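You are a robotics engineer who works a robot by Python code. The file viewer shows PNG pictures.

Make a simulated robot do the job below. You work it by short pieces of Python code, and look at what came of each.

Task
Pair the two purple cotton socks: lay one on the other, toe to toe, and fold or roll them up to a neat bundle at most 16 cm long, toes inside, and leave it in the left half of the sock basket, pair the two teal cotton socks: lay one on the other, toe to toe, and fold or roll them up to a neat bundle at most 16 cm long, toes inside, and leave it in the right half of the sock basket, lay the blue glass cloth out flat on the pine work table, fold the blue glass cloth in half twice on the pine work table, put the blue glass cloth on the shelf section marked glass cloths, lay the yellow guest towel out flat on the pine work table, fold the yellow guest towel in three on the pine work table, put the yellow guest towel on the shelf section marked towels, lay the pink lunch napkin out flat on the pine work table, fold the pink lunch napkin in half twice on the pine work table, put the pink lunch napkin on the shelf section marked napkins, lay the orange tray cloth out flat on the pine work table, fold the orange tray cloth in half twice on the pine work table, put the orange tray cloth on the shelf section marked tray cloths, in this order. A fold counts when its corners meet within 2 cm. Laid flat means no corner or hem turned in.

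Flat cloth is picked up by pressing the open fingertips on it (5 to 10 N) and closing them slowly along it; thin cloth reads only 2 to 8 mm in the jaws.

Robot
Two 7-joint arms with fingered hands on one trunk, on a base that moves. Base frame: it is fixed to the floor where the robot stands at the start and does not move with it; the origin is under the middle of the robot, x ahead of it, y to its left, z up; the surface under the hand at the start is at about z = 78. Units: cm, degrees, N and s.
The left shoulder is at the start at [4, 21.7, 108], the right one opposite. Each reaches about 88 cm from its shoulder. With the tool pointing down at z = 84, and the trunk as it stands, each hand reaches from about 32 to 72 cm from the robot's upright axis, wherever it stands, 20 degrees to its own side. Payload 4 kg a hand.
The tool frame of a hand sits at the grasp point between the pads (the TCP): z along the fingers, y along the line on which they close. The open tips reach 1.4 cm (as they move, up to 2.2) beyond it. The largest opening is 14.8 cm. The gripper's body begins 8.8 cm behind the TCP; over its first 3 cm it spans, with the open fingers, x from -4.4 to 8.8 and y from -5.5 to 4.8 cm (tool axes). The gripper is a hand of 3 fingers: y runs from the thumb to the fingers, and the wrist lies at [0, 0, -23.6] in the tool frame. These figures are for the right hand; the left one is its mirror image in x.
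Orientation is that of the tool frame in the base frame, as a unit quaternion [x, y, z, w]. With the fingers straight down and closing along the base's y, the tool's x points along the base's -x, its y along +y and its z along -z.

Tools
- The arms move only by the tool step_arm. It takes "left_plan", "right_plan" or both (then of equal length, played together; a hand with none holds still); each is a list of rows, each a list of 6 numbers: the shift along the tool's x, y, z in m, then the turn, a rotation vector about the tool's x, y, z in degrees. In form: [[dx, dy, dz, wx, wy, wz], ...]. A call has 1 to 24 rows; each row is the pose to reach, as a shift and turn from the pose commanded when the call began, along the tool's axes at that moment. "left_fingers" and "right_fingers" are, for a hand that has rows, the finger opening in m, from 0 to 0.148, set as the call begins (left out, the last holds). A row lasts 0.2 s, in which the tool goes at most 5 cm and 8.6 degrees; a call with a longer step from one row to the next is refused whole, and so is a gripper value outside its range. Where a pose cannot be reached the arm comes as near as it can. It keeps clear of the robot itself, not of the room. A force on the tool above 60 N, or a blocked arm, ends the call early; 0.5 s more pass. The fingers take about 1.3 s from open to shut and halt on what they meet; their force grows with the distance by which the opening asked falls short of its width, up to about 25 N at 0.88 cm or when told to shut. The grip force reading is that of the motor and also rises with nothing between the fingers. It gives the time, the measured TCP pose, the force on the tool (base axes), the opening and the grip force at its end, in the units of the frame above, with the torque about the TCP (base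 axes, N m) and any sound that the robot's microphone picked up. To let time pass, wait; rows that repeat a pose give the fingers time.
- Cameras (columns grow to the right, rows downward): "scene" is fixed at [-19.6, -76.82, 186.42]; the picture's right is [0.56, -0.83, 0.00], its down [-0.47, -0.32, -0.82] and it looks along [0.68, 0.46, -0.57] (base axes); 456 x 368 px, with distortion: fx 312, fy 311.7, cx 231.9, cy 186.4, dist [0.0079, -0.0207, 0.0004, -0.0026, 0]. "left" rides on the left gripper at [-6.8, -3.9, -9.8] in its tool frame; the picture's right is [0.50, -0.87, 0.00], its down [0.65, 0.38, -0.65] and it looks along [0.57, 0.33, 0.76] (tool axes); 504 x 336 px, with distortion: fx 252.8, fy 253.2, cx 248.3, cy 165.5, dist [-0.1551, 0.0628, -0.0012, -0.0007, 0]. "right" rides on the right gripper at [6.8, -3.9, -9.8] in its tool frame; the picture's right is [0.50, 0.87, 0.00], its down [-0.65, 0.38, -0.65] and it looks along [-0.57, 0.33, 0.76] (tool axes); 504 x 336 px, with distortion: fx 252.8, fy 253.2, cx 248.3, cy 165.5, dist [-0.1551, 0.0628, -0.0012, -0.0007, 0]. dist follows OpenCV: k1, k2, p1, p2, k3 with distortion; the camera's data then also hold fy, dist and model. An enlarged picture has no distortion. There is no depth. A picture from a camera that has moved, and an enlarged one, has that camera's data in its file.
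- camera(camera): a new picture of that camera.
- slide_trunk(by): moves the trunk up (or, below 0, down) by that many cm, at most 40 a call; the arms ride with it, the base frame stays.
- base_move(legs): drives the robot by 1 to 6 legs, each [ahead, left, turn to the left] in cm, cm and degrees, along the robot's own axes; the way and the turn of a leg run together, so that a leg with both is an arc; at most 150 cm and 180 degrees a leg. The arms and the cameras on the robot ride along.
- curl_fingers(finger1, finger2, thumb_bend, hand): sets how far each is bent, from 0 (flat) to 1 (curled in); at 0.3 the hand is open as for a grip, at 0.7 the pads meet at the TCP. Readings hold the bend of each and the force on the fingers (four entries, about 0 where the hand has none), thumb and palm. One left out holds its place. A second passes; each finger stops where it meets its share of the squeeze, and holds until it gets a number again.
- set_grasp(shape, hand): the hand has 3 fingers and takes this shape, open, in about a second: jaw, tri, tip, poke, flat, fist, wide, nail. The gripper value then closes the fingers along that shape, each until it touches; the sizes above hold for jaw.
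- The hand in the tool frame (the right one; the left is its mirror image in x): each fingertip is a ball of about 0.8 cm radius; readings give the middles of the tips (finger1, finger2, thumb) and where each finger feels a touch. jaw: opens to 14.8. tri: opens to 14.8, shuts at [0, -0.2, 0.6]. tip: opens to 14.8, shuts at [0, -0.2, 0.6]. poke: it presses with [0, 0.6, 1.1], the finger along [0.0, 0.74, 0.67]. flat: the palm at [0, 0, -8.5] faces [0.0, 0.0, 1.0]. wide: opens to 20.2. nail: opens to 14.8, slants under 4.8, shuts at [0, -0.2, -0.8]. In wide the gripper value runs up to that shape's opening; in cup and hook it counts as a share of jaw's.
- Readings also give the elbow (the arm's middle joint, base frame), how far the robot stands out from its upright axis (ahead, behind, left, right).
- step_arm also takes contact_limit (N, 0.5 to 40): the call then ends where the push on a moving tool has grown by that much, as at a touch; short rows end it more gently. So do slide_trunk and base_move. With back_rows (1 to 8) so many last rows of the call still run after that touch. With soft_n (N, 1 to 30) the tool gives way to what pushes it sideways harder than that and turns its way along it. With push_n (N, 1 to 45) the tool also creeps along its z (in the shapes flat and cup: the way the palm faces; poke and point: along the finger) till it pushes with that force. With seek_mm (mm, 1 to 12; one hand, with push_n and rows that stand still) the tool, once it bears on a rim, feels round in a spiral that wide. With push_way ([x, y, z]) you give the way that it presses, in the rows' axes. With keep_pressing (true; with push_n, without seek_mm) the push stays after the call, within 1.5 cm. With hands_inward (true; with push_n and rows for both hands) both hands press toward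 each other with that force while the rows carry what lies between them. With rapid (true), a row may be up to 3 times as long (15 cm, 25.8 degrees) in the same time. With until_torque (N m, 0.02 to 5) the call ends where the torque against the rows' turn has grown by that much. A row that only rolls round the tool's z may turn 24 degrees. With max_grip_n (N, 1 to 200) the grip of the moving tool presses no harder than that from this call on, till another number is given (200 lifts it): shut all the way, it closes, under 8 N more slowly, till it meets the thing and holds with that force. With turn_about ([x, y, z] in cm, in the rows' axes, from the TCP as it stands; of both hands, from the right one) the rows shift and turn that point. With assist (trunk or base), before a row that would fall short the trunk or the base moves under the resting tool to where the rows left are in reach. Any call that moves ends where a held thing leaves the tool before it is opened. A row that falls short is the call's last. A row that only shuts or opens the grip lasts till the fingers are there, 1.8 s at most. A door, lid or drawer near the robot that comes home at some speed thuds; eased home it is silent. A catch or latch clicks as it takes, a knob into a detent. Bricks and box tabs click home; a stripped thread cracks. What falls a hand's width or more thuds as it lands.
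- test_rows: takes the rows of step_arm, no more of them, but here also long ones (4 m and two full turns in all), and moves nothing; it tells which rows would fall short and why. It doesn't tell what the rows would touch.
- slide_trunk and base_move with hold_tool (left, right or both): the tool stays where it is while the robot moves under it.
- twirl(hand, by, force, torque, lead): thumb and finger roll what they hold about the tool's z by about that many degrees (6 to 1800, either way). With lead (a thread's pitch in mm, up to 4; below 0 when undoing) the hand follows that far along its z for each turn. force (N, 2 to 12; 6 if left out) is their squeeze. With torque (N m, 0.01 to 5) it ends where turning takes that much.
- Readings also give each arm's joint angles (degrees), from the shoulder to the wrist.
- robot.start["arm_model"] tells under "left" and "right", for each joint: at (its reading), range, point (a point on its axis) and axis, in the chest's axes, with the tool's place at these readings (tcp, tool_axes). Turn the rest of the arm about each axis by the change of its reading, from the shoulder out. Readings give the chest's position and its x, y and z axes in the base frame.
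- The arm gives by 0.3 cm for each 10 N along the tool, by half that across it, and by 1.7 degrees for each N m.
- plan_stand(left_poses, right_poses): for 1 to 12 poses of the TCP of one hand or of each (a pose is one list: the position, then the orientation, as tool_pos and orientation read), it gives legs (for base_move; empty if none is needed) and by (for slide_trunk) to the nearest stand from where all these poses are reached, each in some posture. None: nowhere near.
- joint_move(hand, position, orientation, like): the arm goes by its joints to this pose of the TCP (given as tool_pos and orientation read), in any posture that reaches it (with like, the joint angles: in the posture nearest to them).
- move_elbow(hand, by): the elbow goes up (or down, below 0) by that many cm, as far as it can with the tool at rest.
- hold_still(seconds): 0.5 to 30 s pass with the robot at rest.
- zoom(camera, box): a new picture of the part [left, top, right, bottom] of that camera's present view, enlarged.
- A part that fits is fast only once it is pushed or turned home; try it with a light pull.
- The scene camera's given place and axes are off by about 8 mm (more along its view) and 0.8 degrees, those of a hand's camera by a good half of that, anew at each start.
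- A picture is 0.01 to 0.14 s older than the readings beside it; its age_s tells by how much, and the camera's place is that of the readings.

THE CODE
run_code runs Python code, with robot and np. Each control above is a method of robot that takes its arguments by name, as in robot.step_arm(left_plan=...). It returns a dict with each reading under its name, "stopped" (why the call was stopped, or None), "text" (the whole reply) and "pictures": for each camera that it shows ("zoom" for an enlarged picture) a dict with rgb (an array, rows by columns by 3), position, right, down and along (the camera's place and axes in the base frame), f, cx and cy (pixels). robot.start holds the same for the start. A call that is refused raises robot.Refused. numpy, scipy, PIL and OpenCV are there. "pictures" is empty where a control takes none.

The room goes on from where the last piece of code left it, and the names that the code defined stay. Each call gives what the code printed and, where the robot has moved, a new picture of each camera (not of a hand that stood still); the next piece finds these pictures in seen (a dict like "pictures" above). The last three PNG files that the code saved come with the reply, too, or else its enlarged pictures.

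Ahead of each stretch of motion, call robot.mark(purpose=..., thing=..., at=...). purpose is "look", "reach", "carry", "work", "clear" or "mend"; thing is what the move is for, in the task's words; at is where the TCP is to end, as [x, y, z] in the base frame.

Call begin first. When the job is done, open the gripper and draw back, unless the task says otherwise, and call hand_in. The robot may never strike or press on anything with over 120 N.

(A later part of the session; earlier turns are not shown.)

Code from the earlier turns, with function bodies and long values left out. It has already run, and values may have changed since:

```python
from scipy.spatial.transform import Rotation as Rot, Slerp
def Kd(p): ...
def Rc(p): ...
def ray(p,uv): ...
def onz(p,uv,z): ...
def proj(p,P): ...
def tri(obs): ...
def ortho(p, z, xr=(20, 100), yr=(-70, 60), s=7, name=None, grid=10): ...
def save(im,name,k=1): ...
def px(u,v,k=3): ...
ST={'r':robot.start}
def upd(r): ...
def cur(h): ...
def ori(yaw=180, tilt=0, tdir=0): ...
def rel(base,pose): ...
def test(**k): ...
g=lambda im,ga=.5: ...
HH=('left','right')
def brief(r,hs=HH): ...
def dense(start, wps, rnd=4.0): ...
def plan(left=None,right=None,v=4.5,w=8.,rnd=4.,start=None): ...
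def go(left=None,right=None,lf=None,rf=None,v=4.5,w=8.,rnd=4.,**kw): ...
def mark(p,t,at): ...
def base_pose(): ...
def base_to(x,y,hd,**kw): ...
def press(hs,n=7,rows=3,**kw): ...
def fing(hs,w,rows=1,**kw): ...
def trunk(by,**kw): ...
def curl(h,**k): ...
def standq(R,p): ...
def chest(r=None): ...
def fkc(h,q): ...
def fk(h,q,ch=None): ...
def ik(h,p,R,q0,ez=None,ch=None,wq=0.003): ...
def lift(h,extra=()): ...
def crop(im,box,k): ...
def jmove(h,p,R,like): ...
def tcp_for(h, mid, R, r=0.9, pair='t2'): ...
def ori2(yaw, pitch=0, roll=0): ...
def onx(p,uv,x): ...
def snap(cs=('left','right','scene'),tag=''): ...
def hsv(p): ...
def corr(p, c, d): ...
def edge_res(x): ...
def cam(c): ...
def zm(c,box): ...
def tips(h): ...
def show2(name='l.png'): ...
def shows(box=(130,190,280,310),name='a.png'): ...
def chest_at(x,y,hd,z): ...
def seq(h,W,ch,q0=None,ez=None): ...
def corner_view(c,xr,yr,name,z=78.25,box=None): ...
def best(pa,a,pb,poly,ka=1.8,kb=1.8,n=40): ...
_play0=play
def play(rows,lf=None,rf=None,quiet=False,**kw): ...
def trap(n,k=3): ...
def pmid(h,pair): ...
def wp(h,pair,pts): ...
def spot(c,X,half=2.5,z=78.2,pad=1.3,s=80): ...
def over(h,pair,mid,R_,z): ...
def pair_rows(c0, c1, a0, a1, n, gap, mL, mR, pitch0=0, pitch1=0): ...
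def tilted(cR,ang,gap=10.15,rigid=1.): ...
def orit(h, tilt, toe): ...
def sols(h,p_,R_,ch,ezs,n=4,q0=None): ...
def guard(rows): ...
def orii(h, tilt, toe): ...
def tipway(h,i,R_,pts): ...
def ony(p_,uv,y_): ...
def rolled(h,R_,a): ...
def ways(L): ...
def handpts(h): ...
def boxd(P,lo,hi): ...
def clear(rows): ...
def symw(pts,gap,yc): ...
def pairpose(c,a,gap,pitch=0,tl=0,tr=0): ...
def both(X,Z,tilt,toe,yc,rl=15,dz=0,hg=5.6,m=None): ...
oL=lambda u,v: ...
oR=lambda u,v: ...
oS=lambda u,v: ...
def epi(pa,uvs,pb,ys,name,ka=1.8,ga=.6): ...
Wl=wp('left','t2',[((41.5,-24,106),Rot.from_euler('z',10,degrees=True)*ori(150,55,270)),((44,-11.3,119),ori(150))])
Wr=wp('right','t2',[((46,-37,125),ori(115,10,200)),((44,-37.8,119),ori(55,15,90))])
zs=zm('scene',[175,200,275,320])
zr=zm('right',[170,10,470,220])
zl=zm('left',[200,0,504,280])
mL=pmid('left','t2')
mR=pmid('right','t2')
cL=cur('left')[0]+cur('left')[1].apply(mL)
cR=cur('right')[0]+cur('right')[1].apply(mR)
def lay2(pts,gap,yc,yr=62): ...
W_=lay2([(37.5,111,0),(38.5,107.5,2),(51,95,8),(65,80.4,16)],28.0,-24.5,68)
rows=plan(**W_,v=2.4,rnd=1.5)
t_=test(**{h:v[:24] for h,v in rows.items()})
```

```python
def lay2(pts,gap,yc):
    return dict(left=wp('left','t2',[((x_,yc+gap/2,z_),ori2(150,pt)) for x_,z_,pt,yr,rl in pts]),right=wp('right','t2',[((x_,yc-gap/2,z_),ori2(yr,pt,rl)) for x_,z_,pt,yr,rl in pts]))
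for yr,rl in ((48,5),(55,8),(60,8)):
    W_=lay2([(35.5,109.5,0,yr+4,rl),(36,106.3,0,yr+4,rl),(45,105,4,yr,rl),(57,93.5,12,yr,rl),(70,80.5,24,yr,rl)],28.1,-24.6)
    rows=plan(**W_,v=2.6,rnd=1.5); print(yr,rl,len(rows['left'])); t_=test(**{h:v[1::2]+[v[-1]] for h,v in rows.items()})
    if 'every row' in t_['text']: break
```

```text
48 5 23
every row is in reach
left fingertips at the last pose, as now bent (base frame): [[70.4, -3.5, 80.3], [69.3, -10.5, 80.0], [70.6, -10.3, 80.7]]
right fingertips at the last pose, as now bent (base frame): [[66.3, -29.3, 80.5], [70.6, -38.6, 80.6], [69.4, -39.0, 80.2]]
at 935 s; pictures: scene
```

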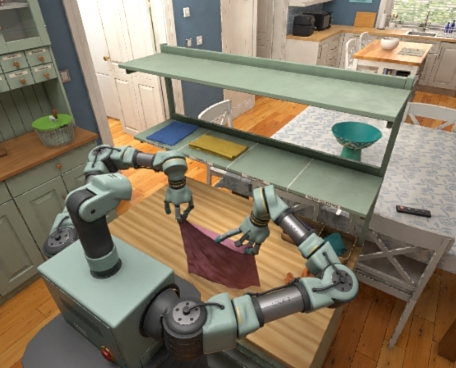

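```python
W_=lay2([(35.5,109.7,0,52,5),(36,106.3,0,52,5),(45,105,4,48,5),(49,101.2,7,48,5)],28.1,-24.6)
mark('work','pink lunch napkin',[70,-38.6,81])
r=go(**W_,v=2.4,rnd=1.5)
zs=zm('scene',[165,200,285,330]); save(g(zs['rgb'],.8),'a.png',1.8)
```

```text
L p [49.45, -10.31, 101.6] F [0.6, -0.7, -0.5] w 5.42 g 0.0 q [96, 36, -92, 114, -126, 107, 14] el [37, 16, 125]
R p [48.79, -38.47, 101.6] F [-0.4, 0.2, 1.4] w 8.68 g 0.1 q [77, 36, -66, 116, -144, 128, 162] el [37, -65, 116]
at 938 s; pictures: scene, right, left, a.png
```

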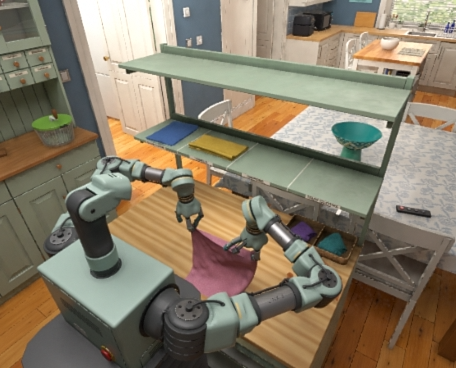

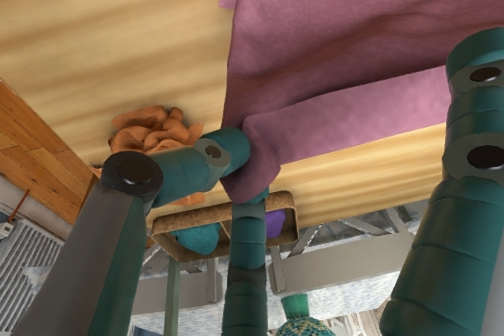

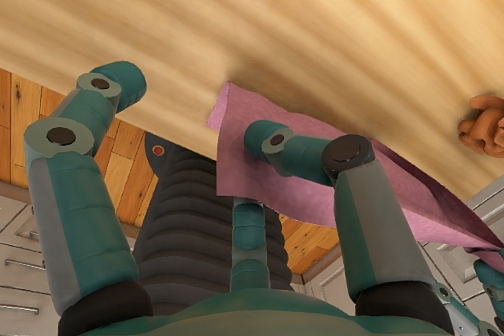

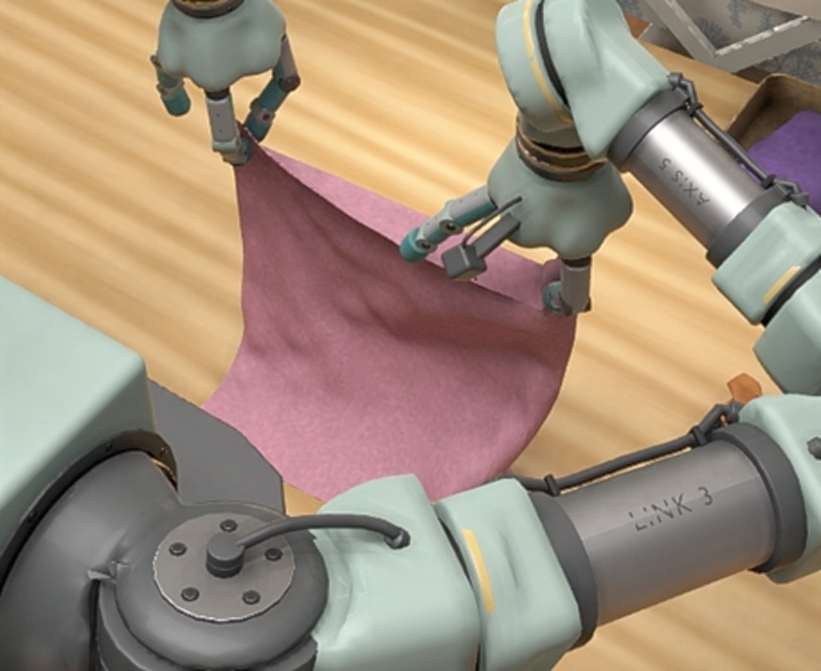

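```python
W_=lay2([(58,92,13,48,5),(69,80.4,22,48,5)],28.1,-24.6)
r=go(**W_,v=2.4,rnd=1.5)
zs=zm('scene',[175,220,295,330]); save(g(zs['rgb'],.8),'a.png',1.8)
zr=zm('right',[150,30,450,240]); save(g(zr['rgb'],.7),'b.png',1.8)
```

```text
L p [69.12, -10.31, 80.8] F [0.2, -0.5, -0.7] w 5.42 g 0.2 q [72, 21, -93, 65, -140, 71, 4] el [39, 7, 111]
R p [68.6, -38.56, 80.73] F [-0.3, 0.1, -0.2] w 8.68 g 0.1 q [58, 20, -63, 67, -157, 83, 149] el [36, -57, 104]
at 942 s; pictures: scene, right, left, a.png, b.png
```

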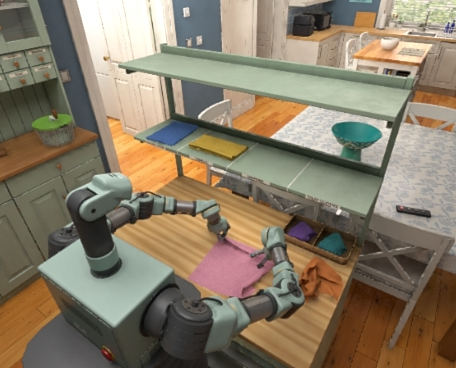

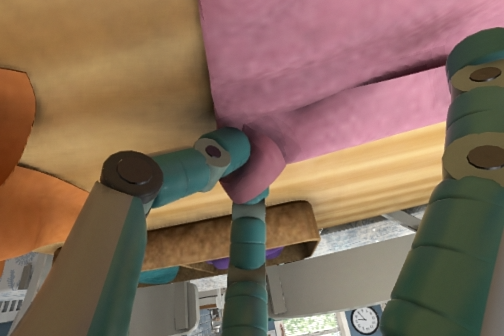

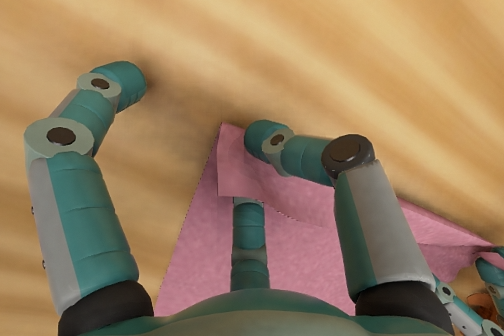

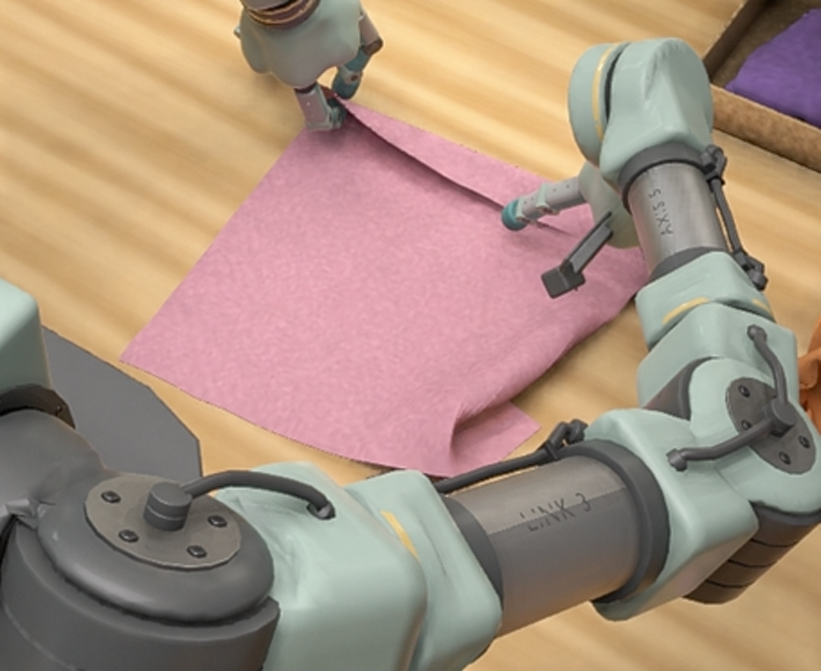

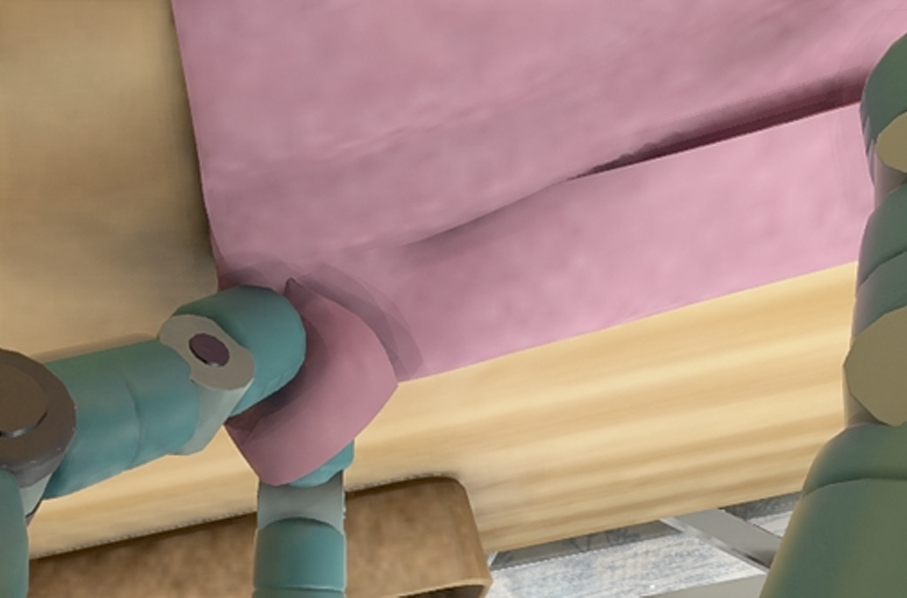

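```python
mark('clear','pink lunch napkin',cur('right')[0]+[4,-1,4])
curl('left',thumb_bend=.5,finger2=.69); curl('right',finger2=.48,thumb_bend=.69)
for h in HH: print(tips(h).round(1))
zs=zm('scene',[200,220,295,300]); save(g(zs['rgb'],.8),'a.png',1.8)
```

```text
left bend [0.38, 0.69, 0.51] tips [[-5.77, 3.34, 0.56], [0.88, 0.45, 0.58], [0.04, -4.3, 0.59]] w 8.09 g 0.1 ff [0.1, 0.0, 0.1, 0.0, 0.1, 0.0] F [0.1, 0.2, 0.1] None
right bend [0.15, 0.57, 0.69] tips [[8.65, 4.93, -0.27], [-2.8, 1.69, 0.71], [0.06, -1.0, 0.61]] w 8.99 g 0.0 ff [0.1, 0.0, 0.0, 0.0, 0.0, 0.1] F [-0.6, -0.6, 0.1] None
[[ 69.3  -3.6  80.3]
 [ 68.6 -10.8  80. ]
 [ 72.9 -12.5  81.6]]
[[ 65.3 -29.2  80.6]
 [ 71.9 -39.1  81.2]
 [ 68.2 -39.2  79.9]]
at 945 s; pictures: scene, left, a.png
```

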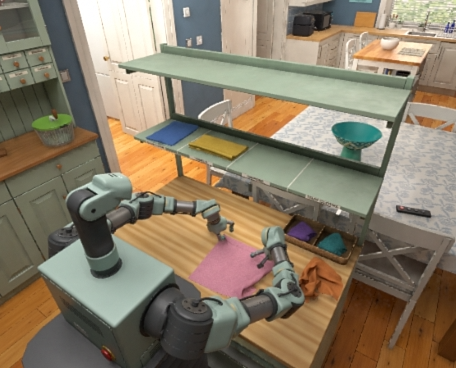

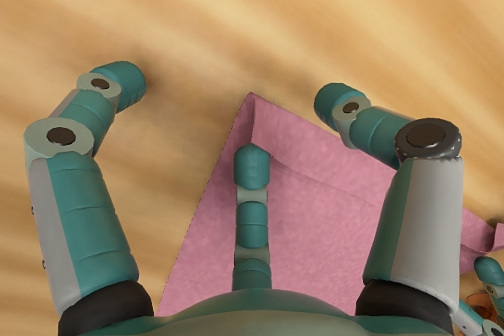

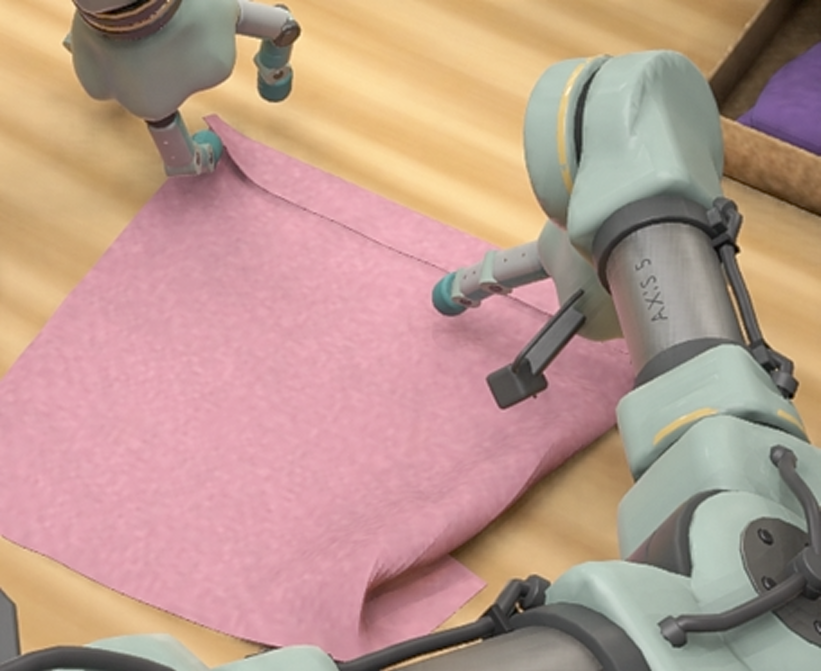

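```python
zr=zm('right',[150,60,400,240]); save(g(zr['rgb'],.7),'a.png',1.8)
pr=cam('right'); ortho(pr,78.6,(58,78),(-46,-24),32,'b.png',grid=2)
pl=cam('left'); ortho(pl,78.6,(58,78),(-28,-4),32,'c.png',grid=2)
```

```text
at 945 s; pictures: a.png, b.png, c.png
```

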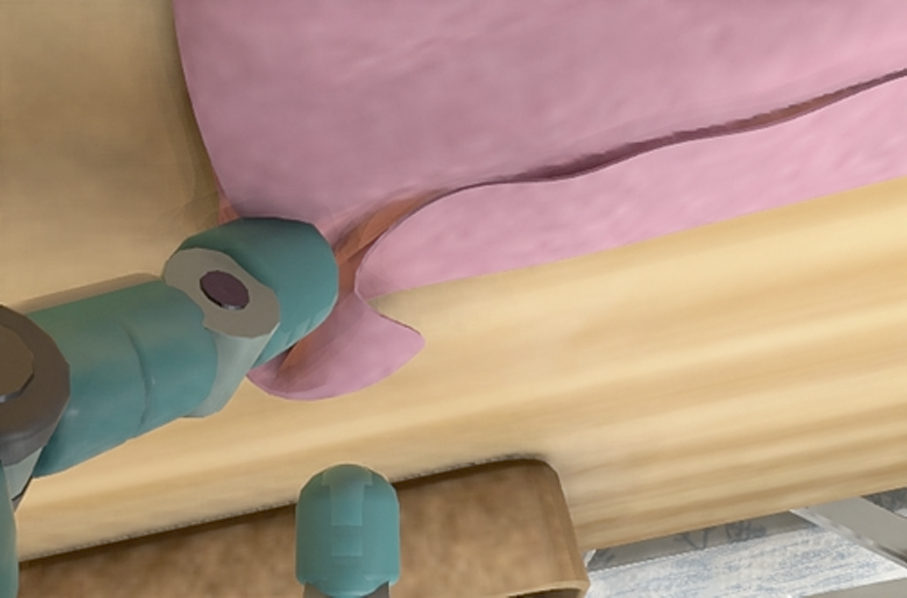

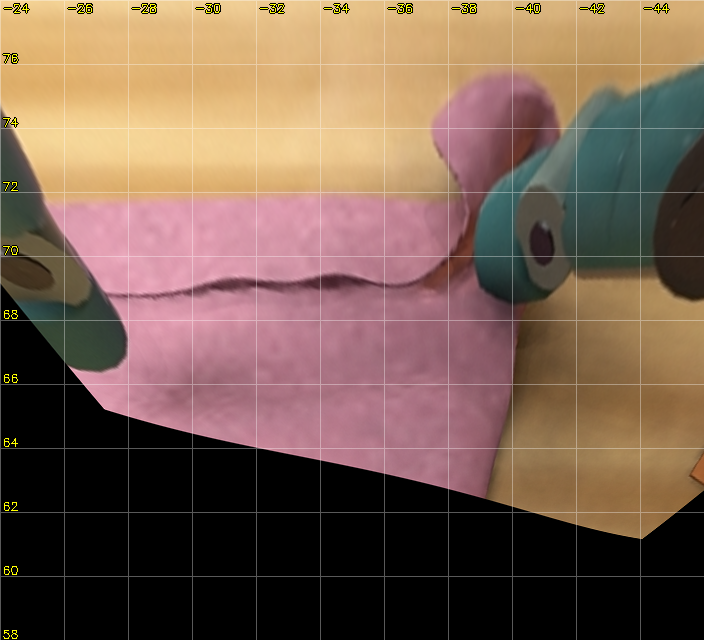

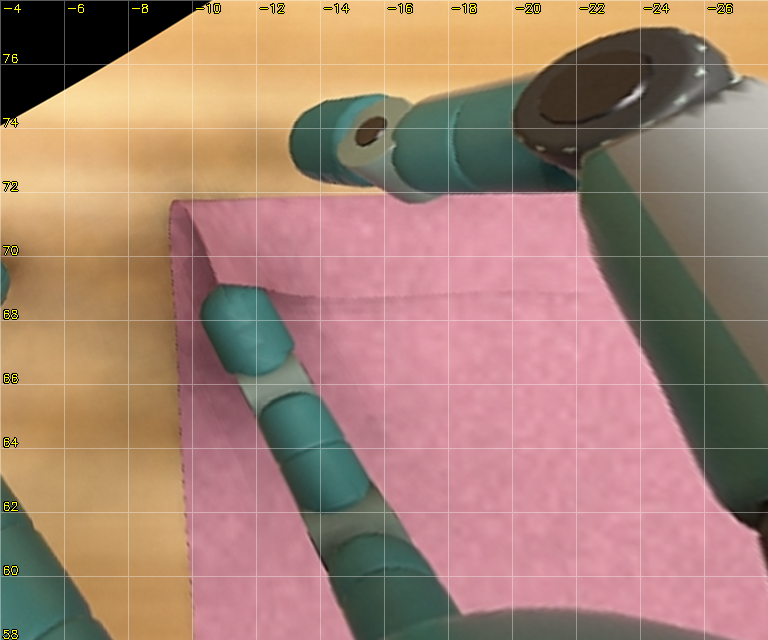

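```python
tL=np.array(ST['r']['left_fingertips'])[1]; tR=np.array(ST['r']['right_fingertips'])[2]
Wl=[(np.array(p_)-ori2(150,pt).apply(tL),ori2(150,pt)) for p_,pt in (((69.8,-11,80),23),((71.5,-11.3,80.2),26),((73.3,-11.5,79.8),29),((74.5,-11.5,79.6),31),((75,-11.5,82),31))]
Wr=[(np.array(p_)-ori2(48,pt,5).apply(tR),ori2(48,pt,5)) for p_,pt in (((69.6,-39,79.8),23),((71.3,-39.2,79.9),26),((73.2,-39.8,79.7),29),((74.5,-40.5,79.6),31),((75,-40.7,82),31))]
rows=plan(left=Wl,right=Wr,v=1.3,rnd=.6); clear(rows); t_=test(**rows)
if 'every row' in t_['text']:
    mark('work','pink lunch napkin',Wr[-1][0]); r=play(rows)
zs=zm('scene',[200,220,295,300]); save(g(zs['rgb'],.8),'a.png',1.8)
```

```text
left table [1.1, 1.2, 1.2, 1.0, 0.8, 1.3, 2.6, 3.1]
right table [0.9, 0.9, 1.0, 0.9, 0.8, 1.3, 2.6, 3.1]
every row is in reach
left fingertips at the last pose, as now bent (base frame): [[75.7, -4.2, 82.4], [74.8, -11.4, 82.0], [78.9, -13.1, 84.4]]
right fingertips at the last pose, as now bent (base frame): [[72.0, -30.8, 82.3], [79.6, -41.1, 84.8], [75.0, -40.8, 82.0]]
L p [75.36, -10.81, 82.74] F [1.1, -0.7, 0.3] w 8.2 g 0.2 q [72, 16, -90, 54, -142, 62, 4] el [40, 4, 111]
R p [75.25, -40.16, 83.04] F [0.0, 0.4, 0.5] w 8.99 g 0.0 q [62, 18, -64, 57, -154, 69, 149] el [38, -55, 106]
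at 948 s; pictures: scene, right, left, a.png
```

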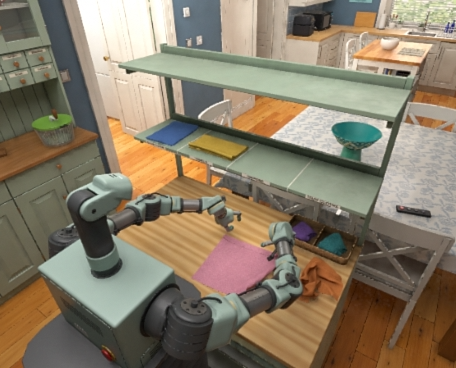

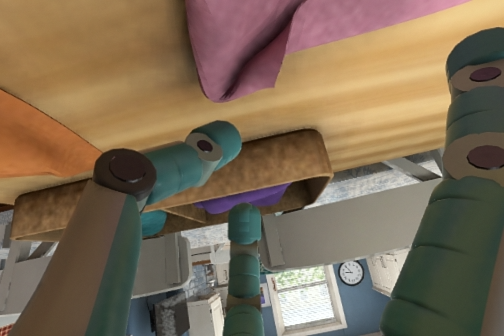

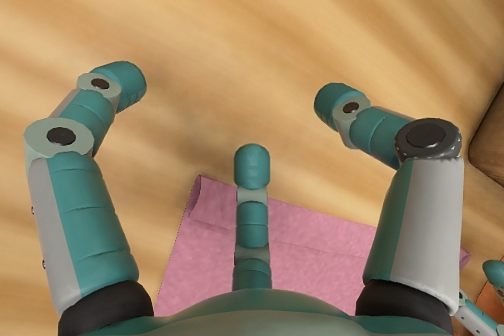

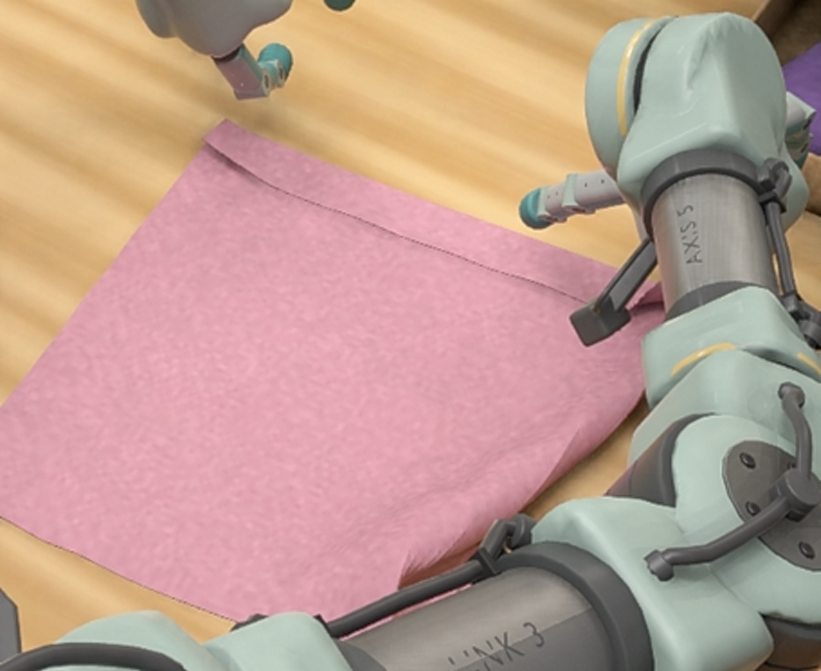

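```python
mark('mend','pink lunch napkin',[44,-39,80])
Wl=[(np.array([62,-10,88.]),ori(185,15,0)),(np.array([41,-10,86.]),ori(240))]
Wr=[(np.array([62,-39,88.]),ori(75,15,0)),(np.array([45,-39,86.]),ori(120))]
rows=plan(left=Wl,right=Wr,v=4,rnd=5); t_=test(**rows)
if 'every row' in t_['text']: r=play(rows,lf=4,rf=4)
zs=zm('scene',[175,225,290,320]); save(g(zs['rgb'],.8),'a.png',1.8)
pl=cam('left'); pr=cam('right'); ortho(pr,78.2,(34,76),(-48,-6),18,'b.png',grid=2); ortho(pl,78.2,(34,76),(-44,-2),18,'c.png',grid=2)
```

```text
every row is in reach
left fingertips at the last pose, as now bent (base frame): [[34.3, -10.1, 85.5], [41.5, -11.0, 85.6], [43.2, -6.3, 85.6]]
right fingertips at the last pose, as now bent (base frame): [[35.0, -38.9, 86.2], [47.4, -34.7, 85.3], [45.4, -39.7, 85.3]]
L p [40.84, -10.07, 86.29] F [-0.3, 0.3, -0.7] w 4.18 g 0.0 q [63, 37, -80, 122, -152, 117, 102] el [34, 17, 109]
R p [45.06, -38.98, 85.87] F [0.9, 0.1, -0.4] w 4.14 g 0.0 q [73, 36, -91, 113, -139, 103, 106] el [36, -65, 113]
at 952 s; pictures: scene, right, left, a.png, b.png, c.png
```

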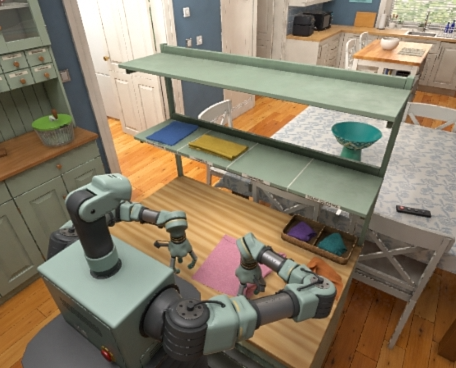

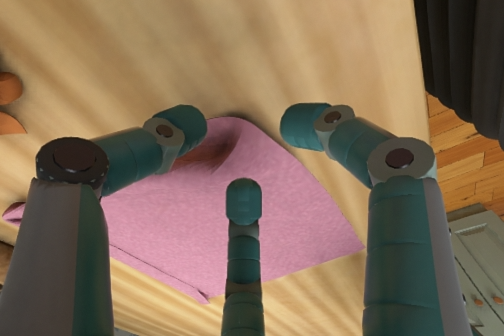

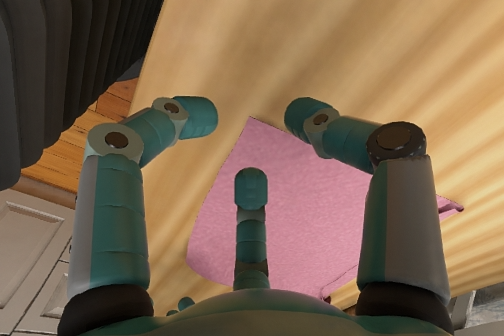

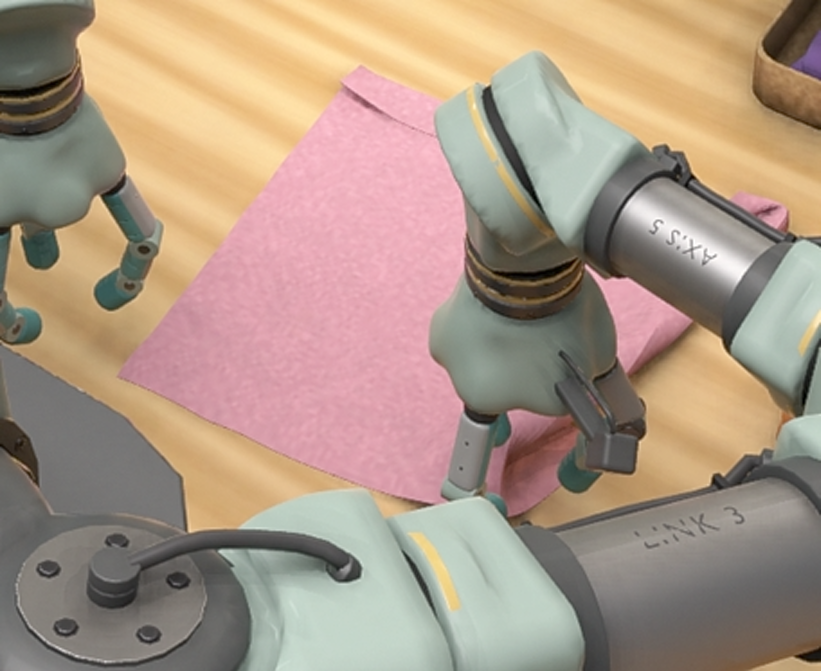

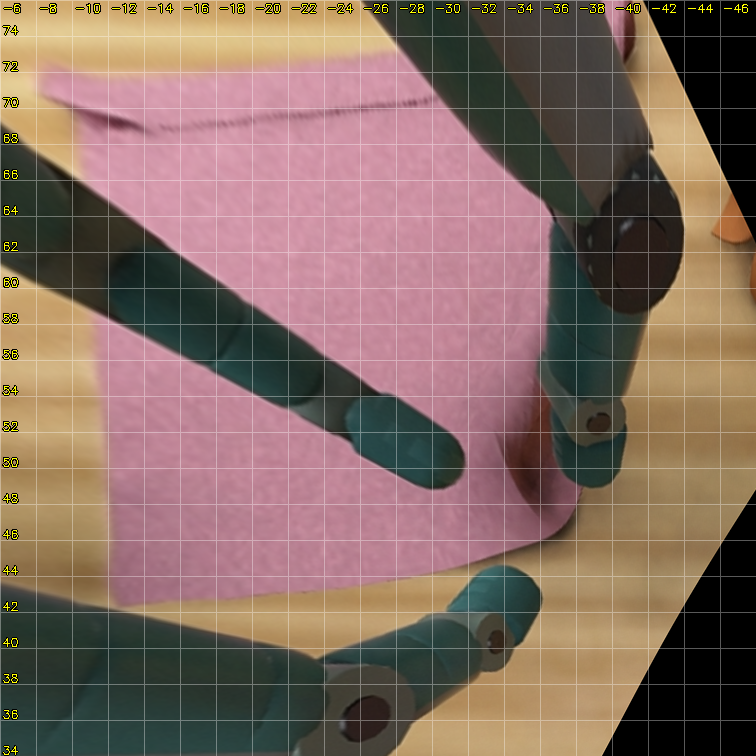

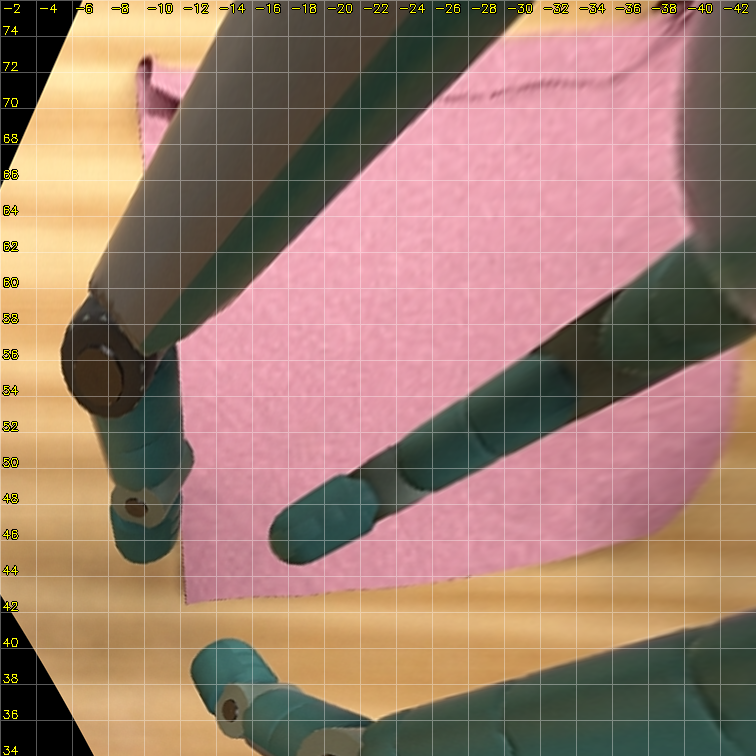

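```python
zs_old=zm('scene',[175,220,295,330])
print(onz(zs_old,[px(541,427,1.8),px(509,401,1.8),px(490,465,1.8),px(455,478,1.8),px(121,358,1.8),px(457,418,1.8),px(560,360,1.8)],78.15).round(1))
zs=zm('scene',[225,275,270,310]); save(g(zs['rgb'],.8),'a.png',1.8)
zr=zm('right',[110,85,300,200]); save(g(zr['rgb'],.7),'b.png',1.8)
```

```text
[[ 52.  -39.   78.2]
 [ 52.6 -36.1  78.2]
 [ 47.6 -37.6  78.2]
 [ 45.5 -36.2  78.2]
 [ 41.1 -11.5  78.2]
 [ 49.5 -33.9  78.2]
 [ 57.4 -37.4  78.1]]
at 952 s; pictures: a.png, b.png
```

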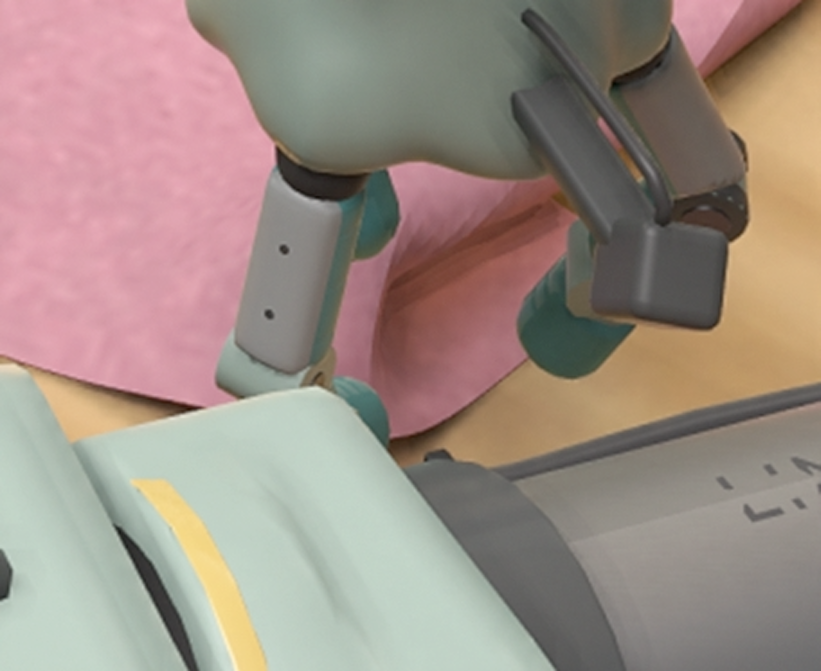

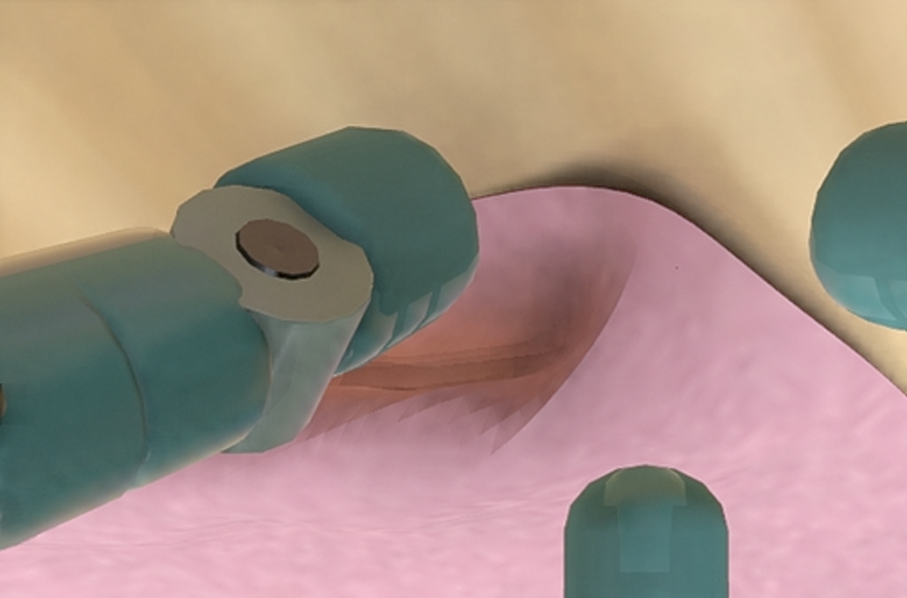

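```python
curl('left',finger1=.25,finger2=.6,thumb_bend=.6); curl('right',finger1=.25,finger2=.6,thumb_bend=.6)
RL=ori(243); RR=ori(193)
pL=over('left','t2',(43.6,-14.7),RL,81.3); pR=over('right','t2',(51.8,-37.9),RR,83)
rows=plan(left=[(pL,RL)],right=[(pR,RR)],v=3); t_=test(**rows)
if 'every row' in t_['text']: r=play(rows)
for h in HH: print(tips(h).round(1))
pl=cam('left'); pr=cam('right'); ortho(pr,78.15,(44,60),(-46,-30),42,'b.png',grid=1); ortho(pl,78.15,(38,50),(-20,-8),50,'c.png',grid=1)
```

```text
left bend [0.36, 0.6, 0.6] tips [[-6.24, 3.61, 0.61], [2.33, 1.29, 0.61], [0.01, -2.75, 0.62]] w 7.29 g 0.0 ff [0.0, 0.1, 0.0, 0.1, 0.0, 0.1] F [-0.6, 0.0, -0.2] None
right bend [0.36, 0.6, 0.59] tips [[6.21, 3.47, 0.63], [-2.26, 1.24, 0.62], [0.0, -2.71, 0.51]] w 7.28 g 0.1 ff [0.0, 0.0, 0.0, 0.0, 0.0, 0.0] F [0.0, 0.8, 1.1] None
every row is in reach
left fingertips at the last pose, as now bent (base frame): [[33.6, -15.4, 80.9], [43.9, -17.1, 80.6], [43.6, -12.5, 80.6]]
right fingertips at the last pose, as now bent (base frame): [[49.2, -45.9, 82.5], [49.5, -37.1, 82.5], [53.9, -38.4, 82.5]]
L p [42.39, -14.81, 81.18] F [-0.6, 0.4, 0.0] w 8.9 g 0.1 q [62, 29, -86, 112, -152, 109, 110] el [35, 12, 107]
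R p [51.2, -39.02, 83.08] F [0.5, 0.2, 0.0] w 8.87 g 0.0 q [80, 31, -103, 96, -126, 87, 30] el [38, -63, 116]
[[ 33.6 -15.3  81. ]
 [ 43.9 -17.   80.6]
 [ 43.6 -12.4  80.6]]
[[ 48.6 -47.4  82.8]
 [ 49.5 -37.1  82.5]
 [ 53.8 -38.4  82.6]]
at 958 s; pictures: scene, right, left, b.png, c.png
```

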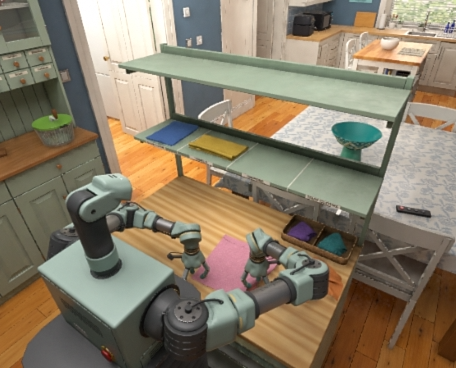

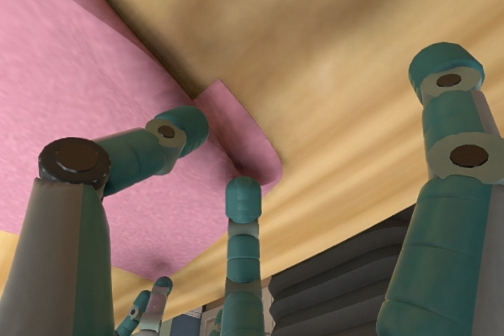

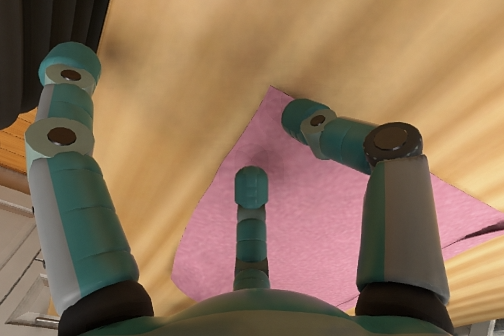

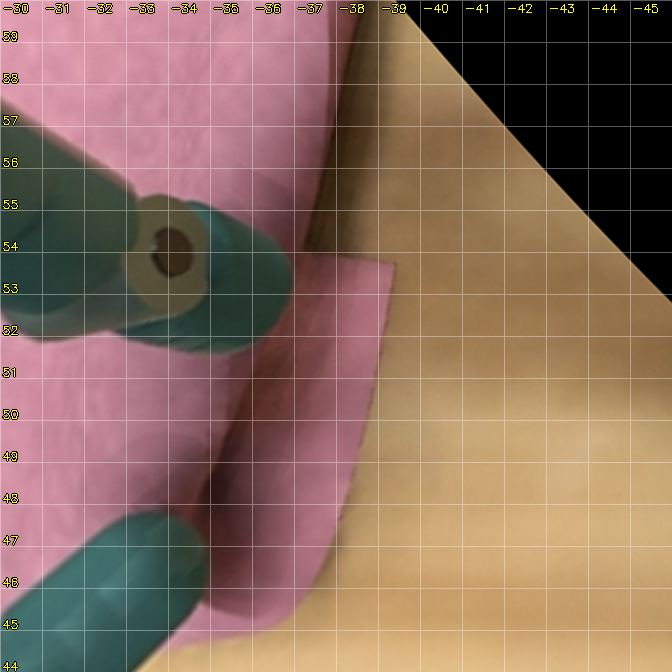

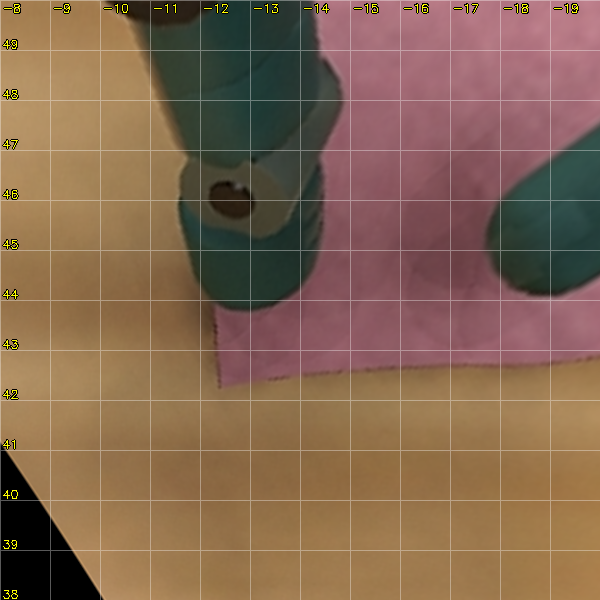

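```python
pL=over('left','t2',(43.7,-15.0),RL,80.1); pR=over('right','t2',(51.2,-37.95),RR,80.1)
r=play({'left':[(pL+[0,0,c],RL) for c in (1,.5,0)],'right':[(pR+[0,0,c],RR) for c in (2,.7,0)]})
r=press(['left','right'],8,rows=5)
for h in HH: print(tips(h).round(2))
for h in HH: curl(h,finger2=.745,thumb_bend=.745)
r=play({h:lift(h,[(0,0,3)])[h] for h in HH})
zl=zm('left',[170,60,350,220]); zr=zm('right',[150,60,330,220]); save(g(zl['rgb'],.7),'a.png',1.6); save(g(zr['rgb'],.7),'b.png',1.6)
```

```text
L p [42.34, -15.26, 80.05] F [0.5, 0.5, 0.1] w 8.91 g 0.1 q [62, 29, -89, 111, -150, 105, 112] el [35, 12, 107]
R p [50.69, -39.27, 80.11] F [-0.5, 0.0, -0.9] w 8.87 g 0.2 q [77, 30, -104, 95, -128, 84, 31] el [38, -62, 114]
L p [42.44, -15.25, 79.45] F [-0.2, 0.0, 7.9] w 8.87 g 0.2 q [62, 29, -89, 110, -151, 104, 112] el [35, 12, 106]
R p [50.8, -39.07, 79.46] F [-1.5, -0.8, 9.2] w 8.85 g 0.0 q [76, 30, -104, 94, -128, 83, 31] el [38, -62, 113]
[[ 33.67 -15.69  79.11]
 [ 43.9  -17.46  78.97]
 [ 43.63 -12.9   78.92]]
[[ 48.19 -47.48  79.11]
 [ 49.06 -37.17  78.97]
 [ 53.35 -38.49  78.95]]
left bend [0.25, 0.68, 0.71] tips [[-7.6, 4.4, 0.26], [1.02, 0.65, 0.49], [0.0, -0.68, 0.38]] w 7.63 g 0.1 ff [0.0, 0.1, 0.0, 0.0, 0.1, 0.0] F [2.3, -1.0, 5.6] None
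right bend [0.25, 0.68, 0.7] tips [[7.63, 4.4, 0.3], [-1.11, 0.69, 0.32], [-0.05, -0.64, 0.36]] w 7.58 g 0.1 ff [0.0, 0.0, 0.0, 0.0, 0.1, 0.0] F [-0.9, 1.6, 6.2] None
L p [42.27, -15.14, 82.13] F [0.5, -1.1, -0.5] w 7.57 g 0.1 q [65, 29, -88, 113, -149, 107, 112] el [36, 12, 108]
R p [50.8, -39.19, 81.97] F [0.5, 1.9, -0.4] w 7.56 g 0.1 q [79, 31, -104, 97, -128, 86, 31] el [38, -63, 115]
at 965 s; pictures: scene, right, left, a.png, b.png
```

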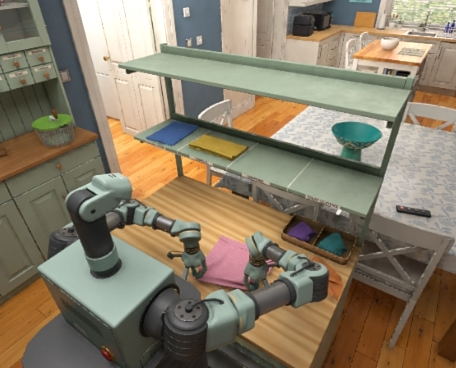

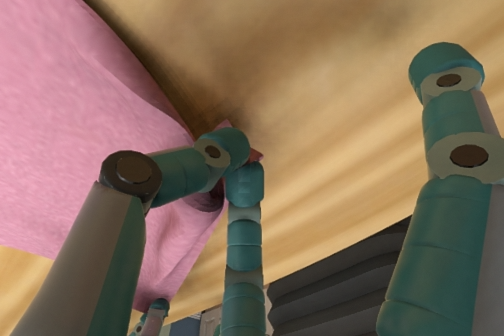

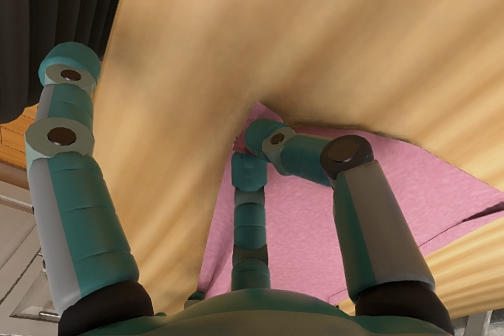

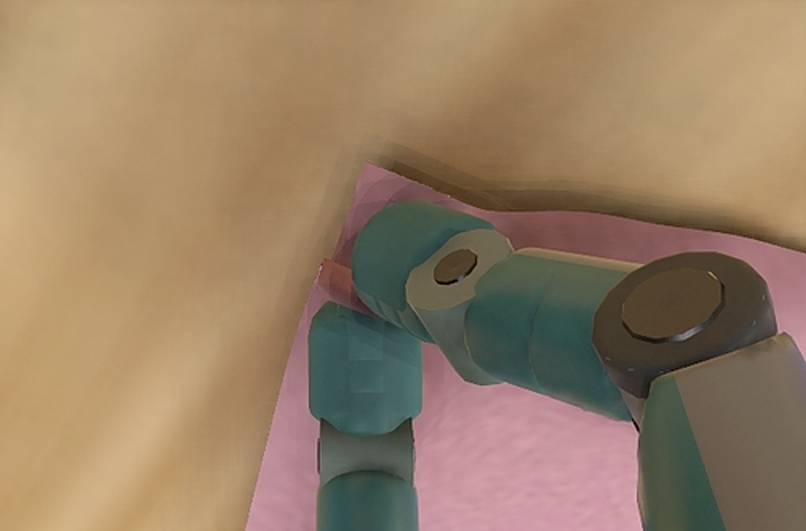

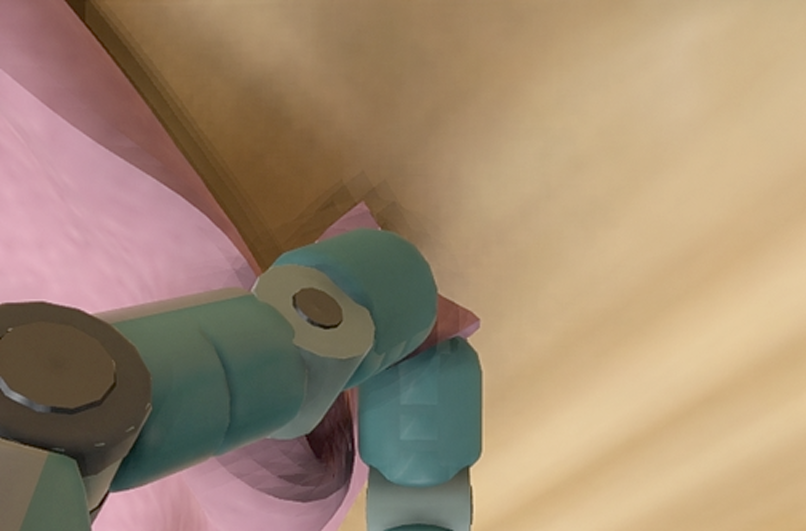

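```python
mL=pmid('left','t2'); mR=pmid('right','t2')
def lay3(pts,gap,yc):
    return dict(left=wp('left','t2',[((x_,yc+gap/2,z_),ori2(240,pt)) for x_,z_,pt in pts]),right=wp('right','t2',[((x_,yc-gap/2,z_),ori2(120,pt)) for x_,z_,pt in pts]))
W_=lay3([(50,95,8),(60,108,18),(67.5,113,26)],24.3,-26)
W_['right'][0]=wp('right','t2',[((51,-38.2,95),ori2(145,8))])[0]
rows=plan(**W_,v=3,rnd=5); clear(rows)
print([round(float(np.linalg.norm(a[0]+a[1].apply(mL)-b[0]-b[1].apply(mR))),1) for a,b in zip(rows['left'],rows['right'])])
t_=test(**rows)
if 'every row' in t_['text']:
    mark('mend','pink lunch napkin',W_['right'][-1][0]); r=_play0(rows); r=upd(robot.hold_still(seconds=1))
zs=zm('scene',[200,170,320,300]); save(g(zs['rgb'],.8),'a.png',1.8)
```

```text
left shelf [31.1, 29.2, 27.3, 25.6, 23.9, 22.3, 20.7, 19.1, 17.3, 15.4, 13.7, 12.0, 10.5, 8.3, 5.8, 4.7]
left table [3.8, 5.9, 7.9, 9.8, 11.7, 13.6, 15.5, 17.6, 19.6, 21.7, 23.7, 25.6, 27.2, 28.5, 29.7, 30.3]
right shelf [25.2, 23.9, 22.7, 21.7, 21.0, 20.1, 19.3, 18.2, 16.6, 14.8, 13.3, 11.9, 10.5, 8.3, 5.9, 4.7]
right table [3.7, 5.8, 7.8, 9.8, 11.7, 13.6, 15.5, 17.6, 19.6, 21.6, 23.6, 25.5, 27.1, 28.5, 29.7, 30.2]
[24.5, 24.3, 24.2, 24.2, 24.2, 24.3, 24.3, 24.3, 24.3, 24.3, 24.3, 24.3, 24.3, 24.3, 24.3, 24.3]
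every row is in reach
left fingertips at the last pose, as now bent (base frame): [[59.2, -13.5, 109.2], [67.6, -14.4, 113.0], [67.4, -13.0, 113.1]]
right fingertips at the last pose, as now bent (base frame): [[59.0, -38.4, 109.3], [67.5, -37.3, 113.2], [67.2, -38.8, 113.2]]
L p [66.87, -13.35, 113.24] F [0.8, -1.0, -0.7] w 7.59 g 0.0 q [99, 23, -82, 83, -140, 109, 84] el [40, 9, 128]
R p [66.84, -38.4, 113.35] F [0.5, 0.7, -1.1] w 7.53 g 0.0 q [101, 27, -85, 84, -136, 105, 84] el [39, -60, 129]
at 973 s; pictures: scene, right, left, a.png
```

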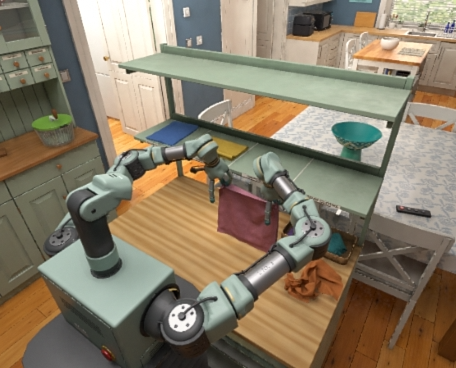

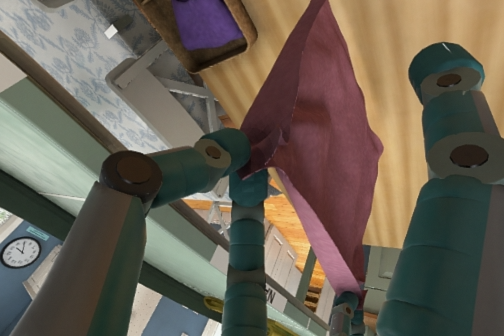

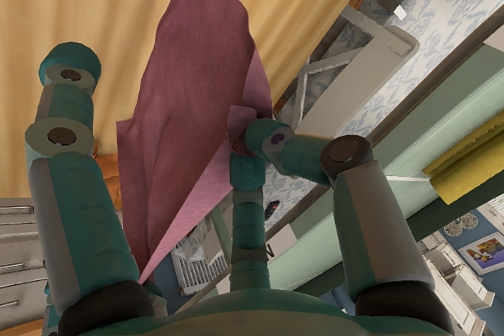

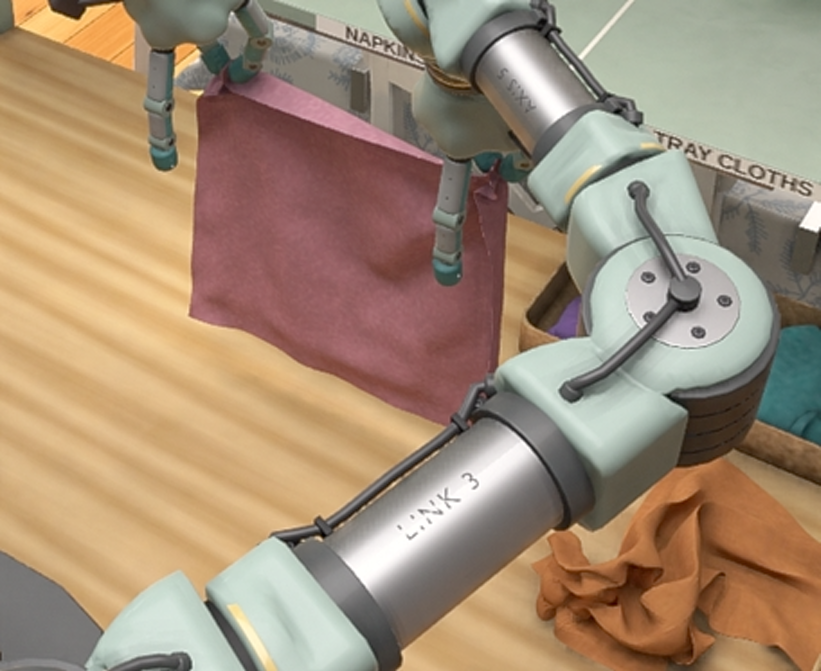

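```python
zr=zm('right',[220,0,400,260]); save(g(zr['rgb'],.6),'a.png',1.8)
zl=zm('left',[100,0,300,260]); save(g(zl['rgb'],.6),'b.png',1.8)
zs=zm('scene',[245,190,295,260]); save(g(zs['rgb'],.7),'c.png',1.8)
```

```text
at 977 s; pictures: a.png, b.png, c.png
```

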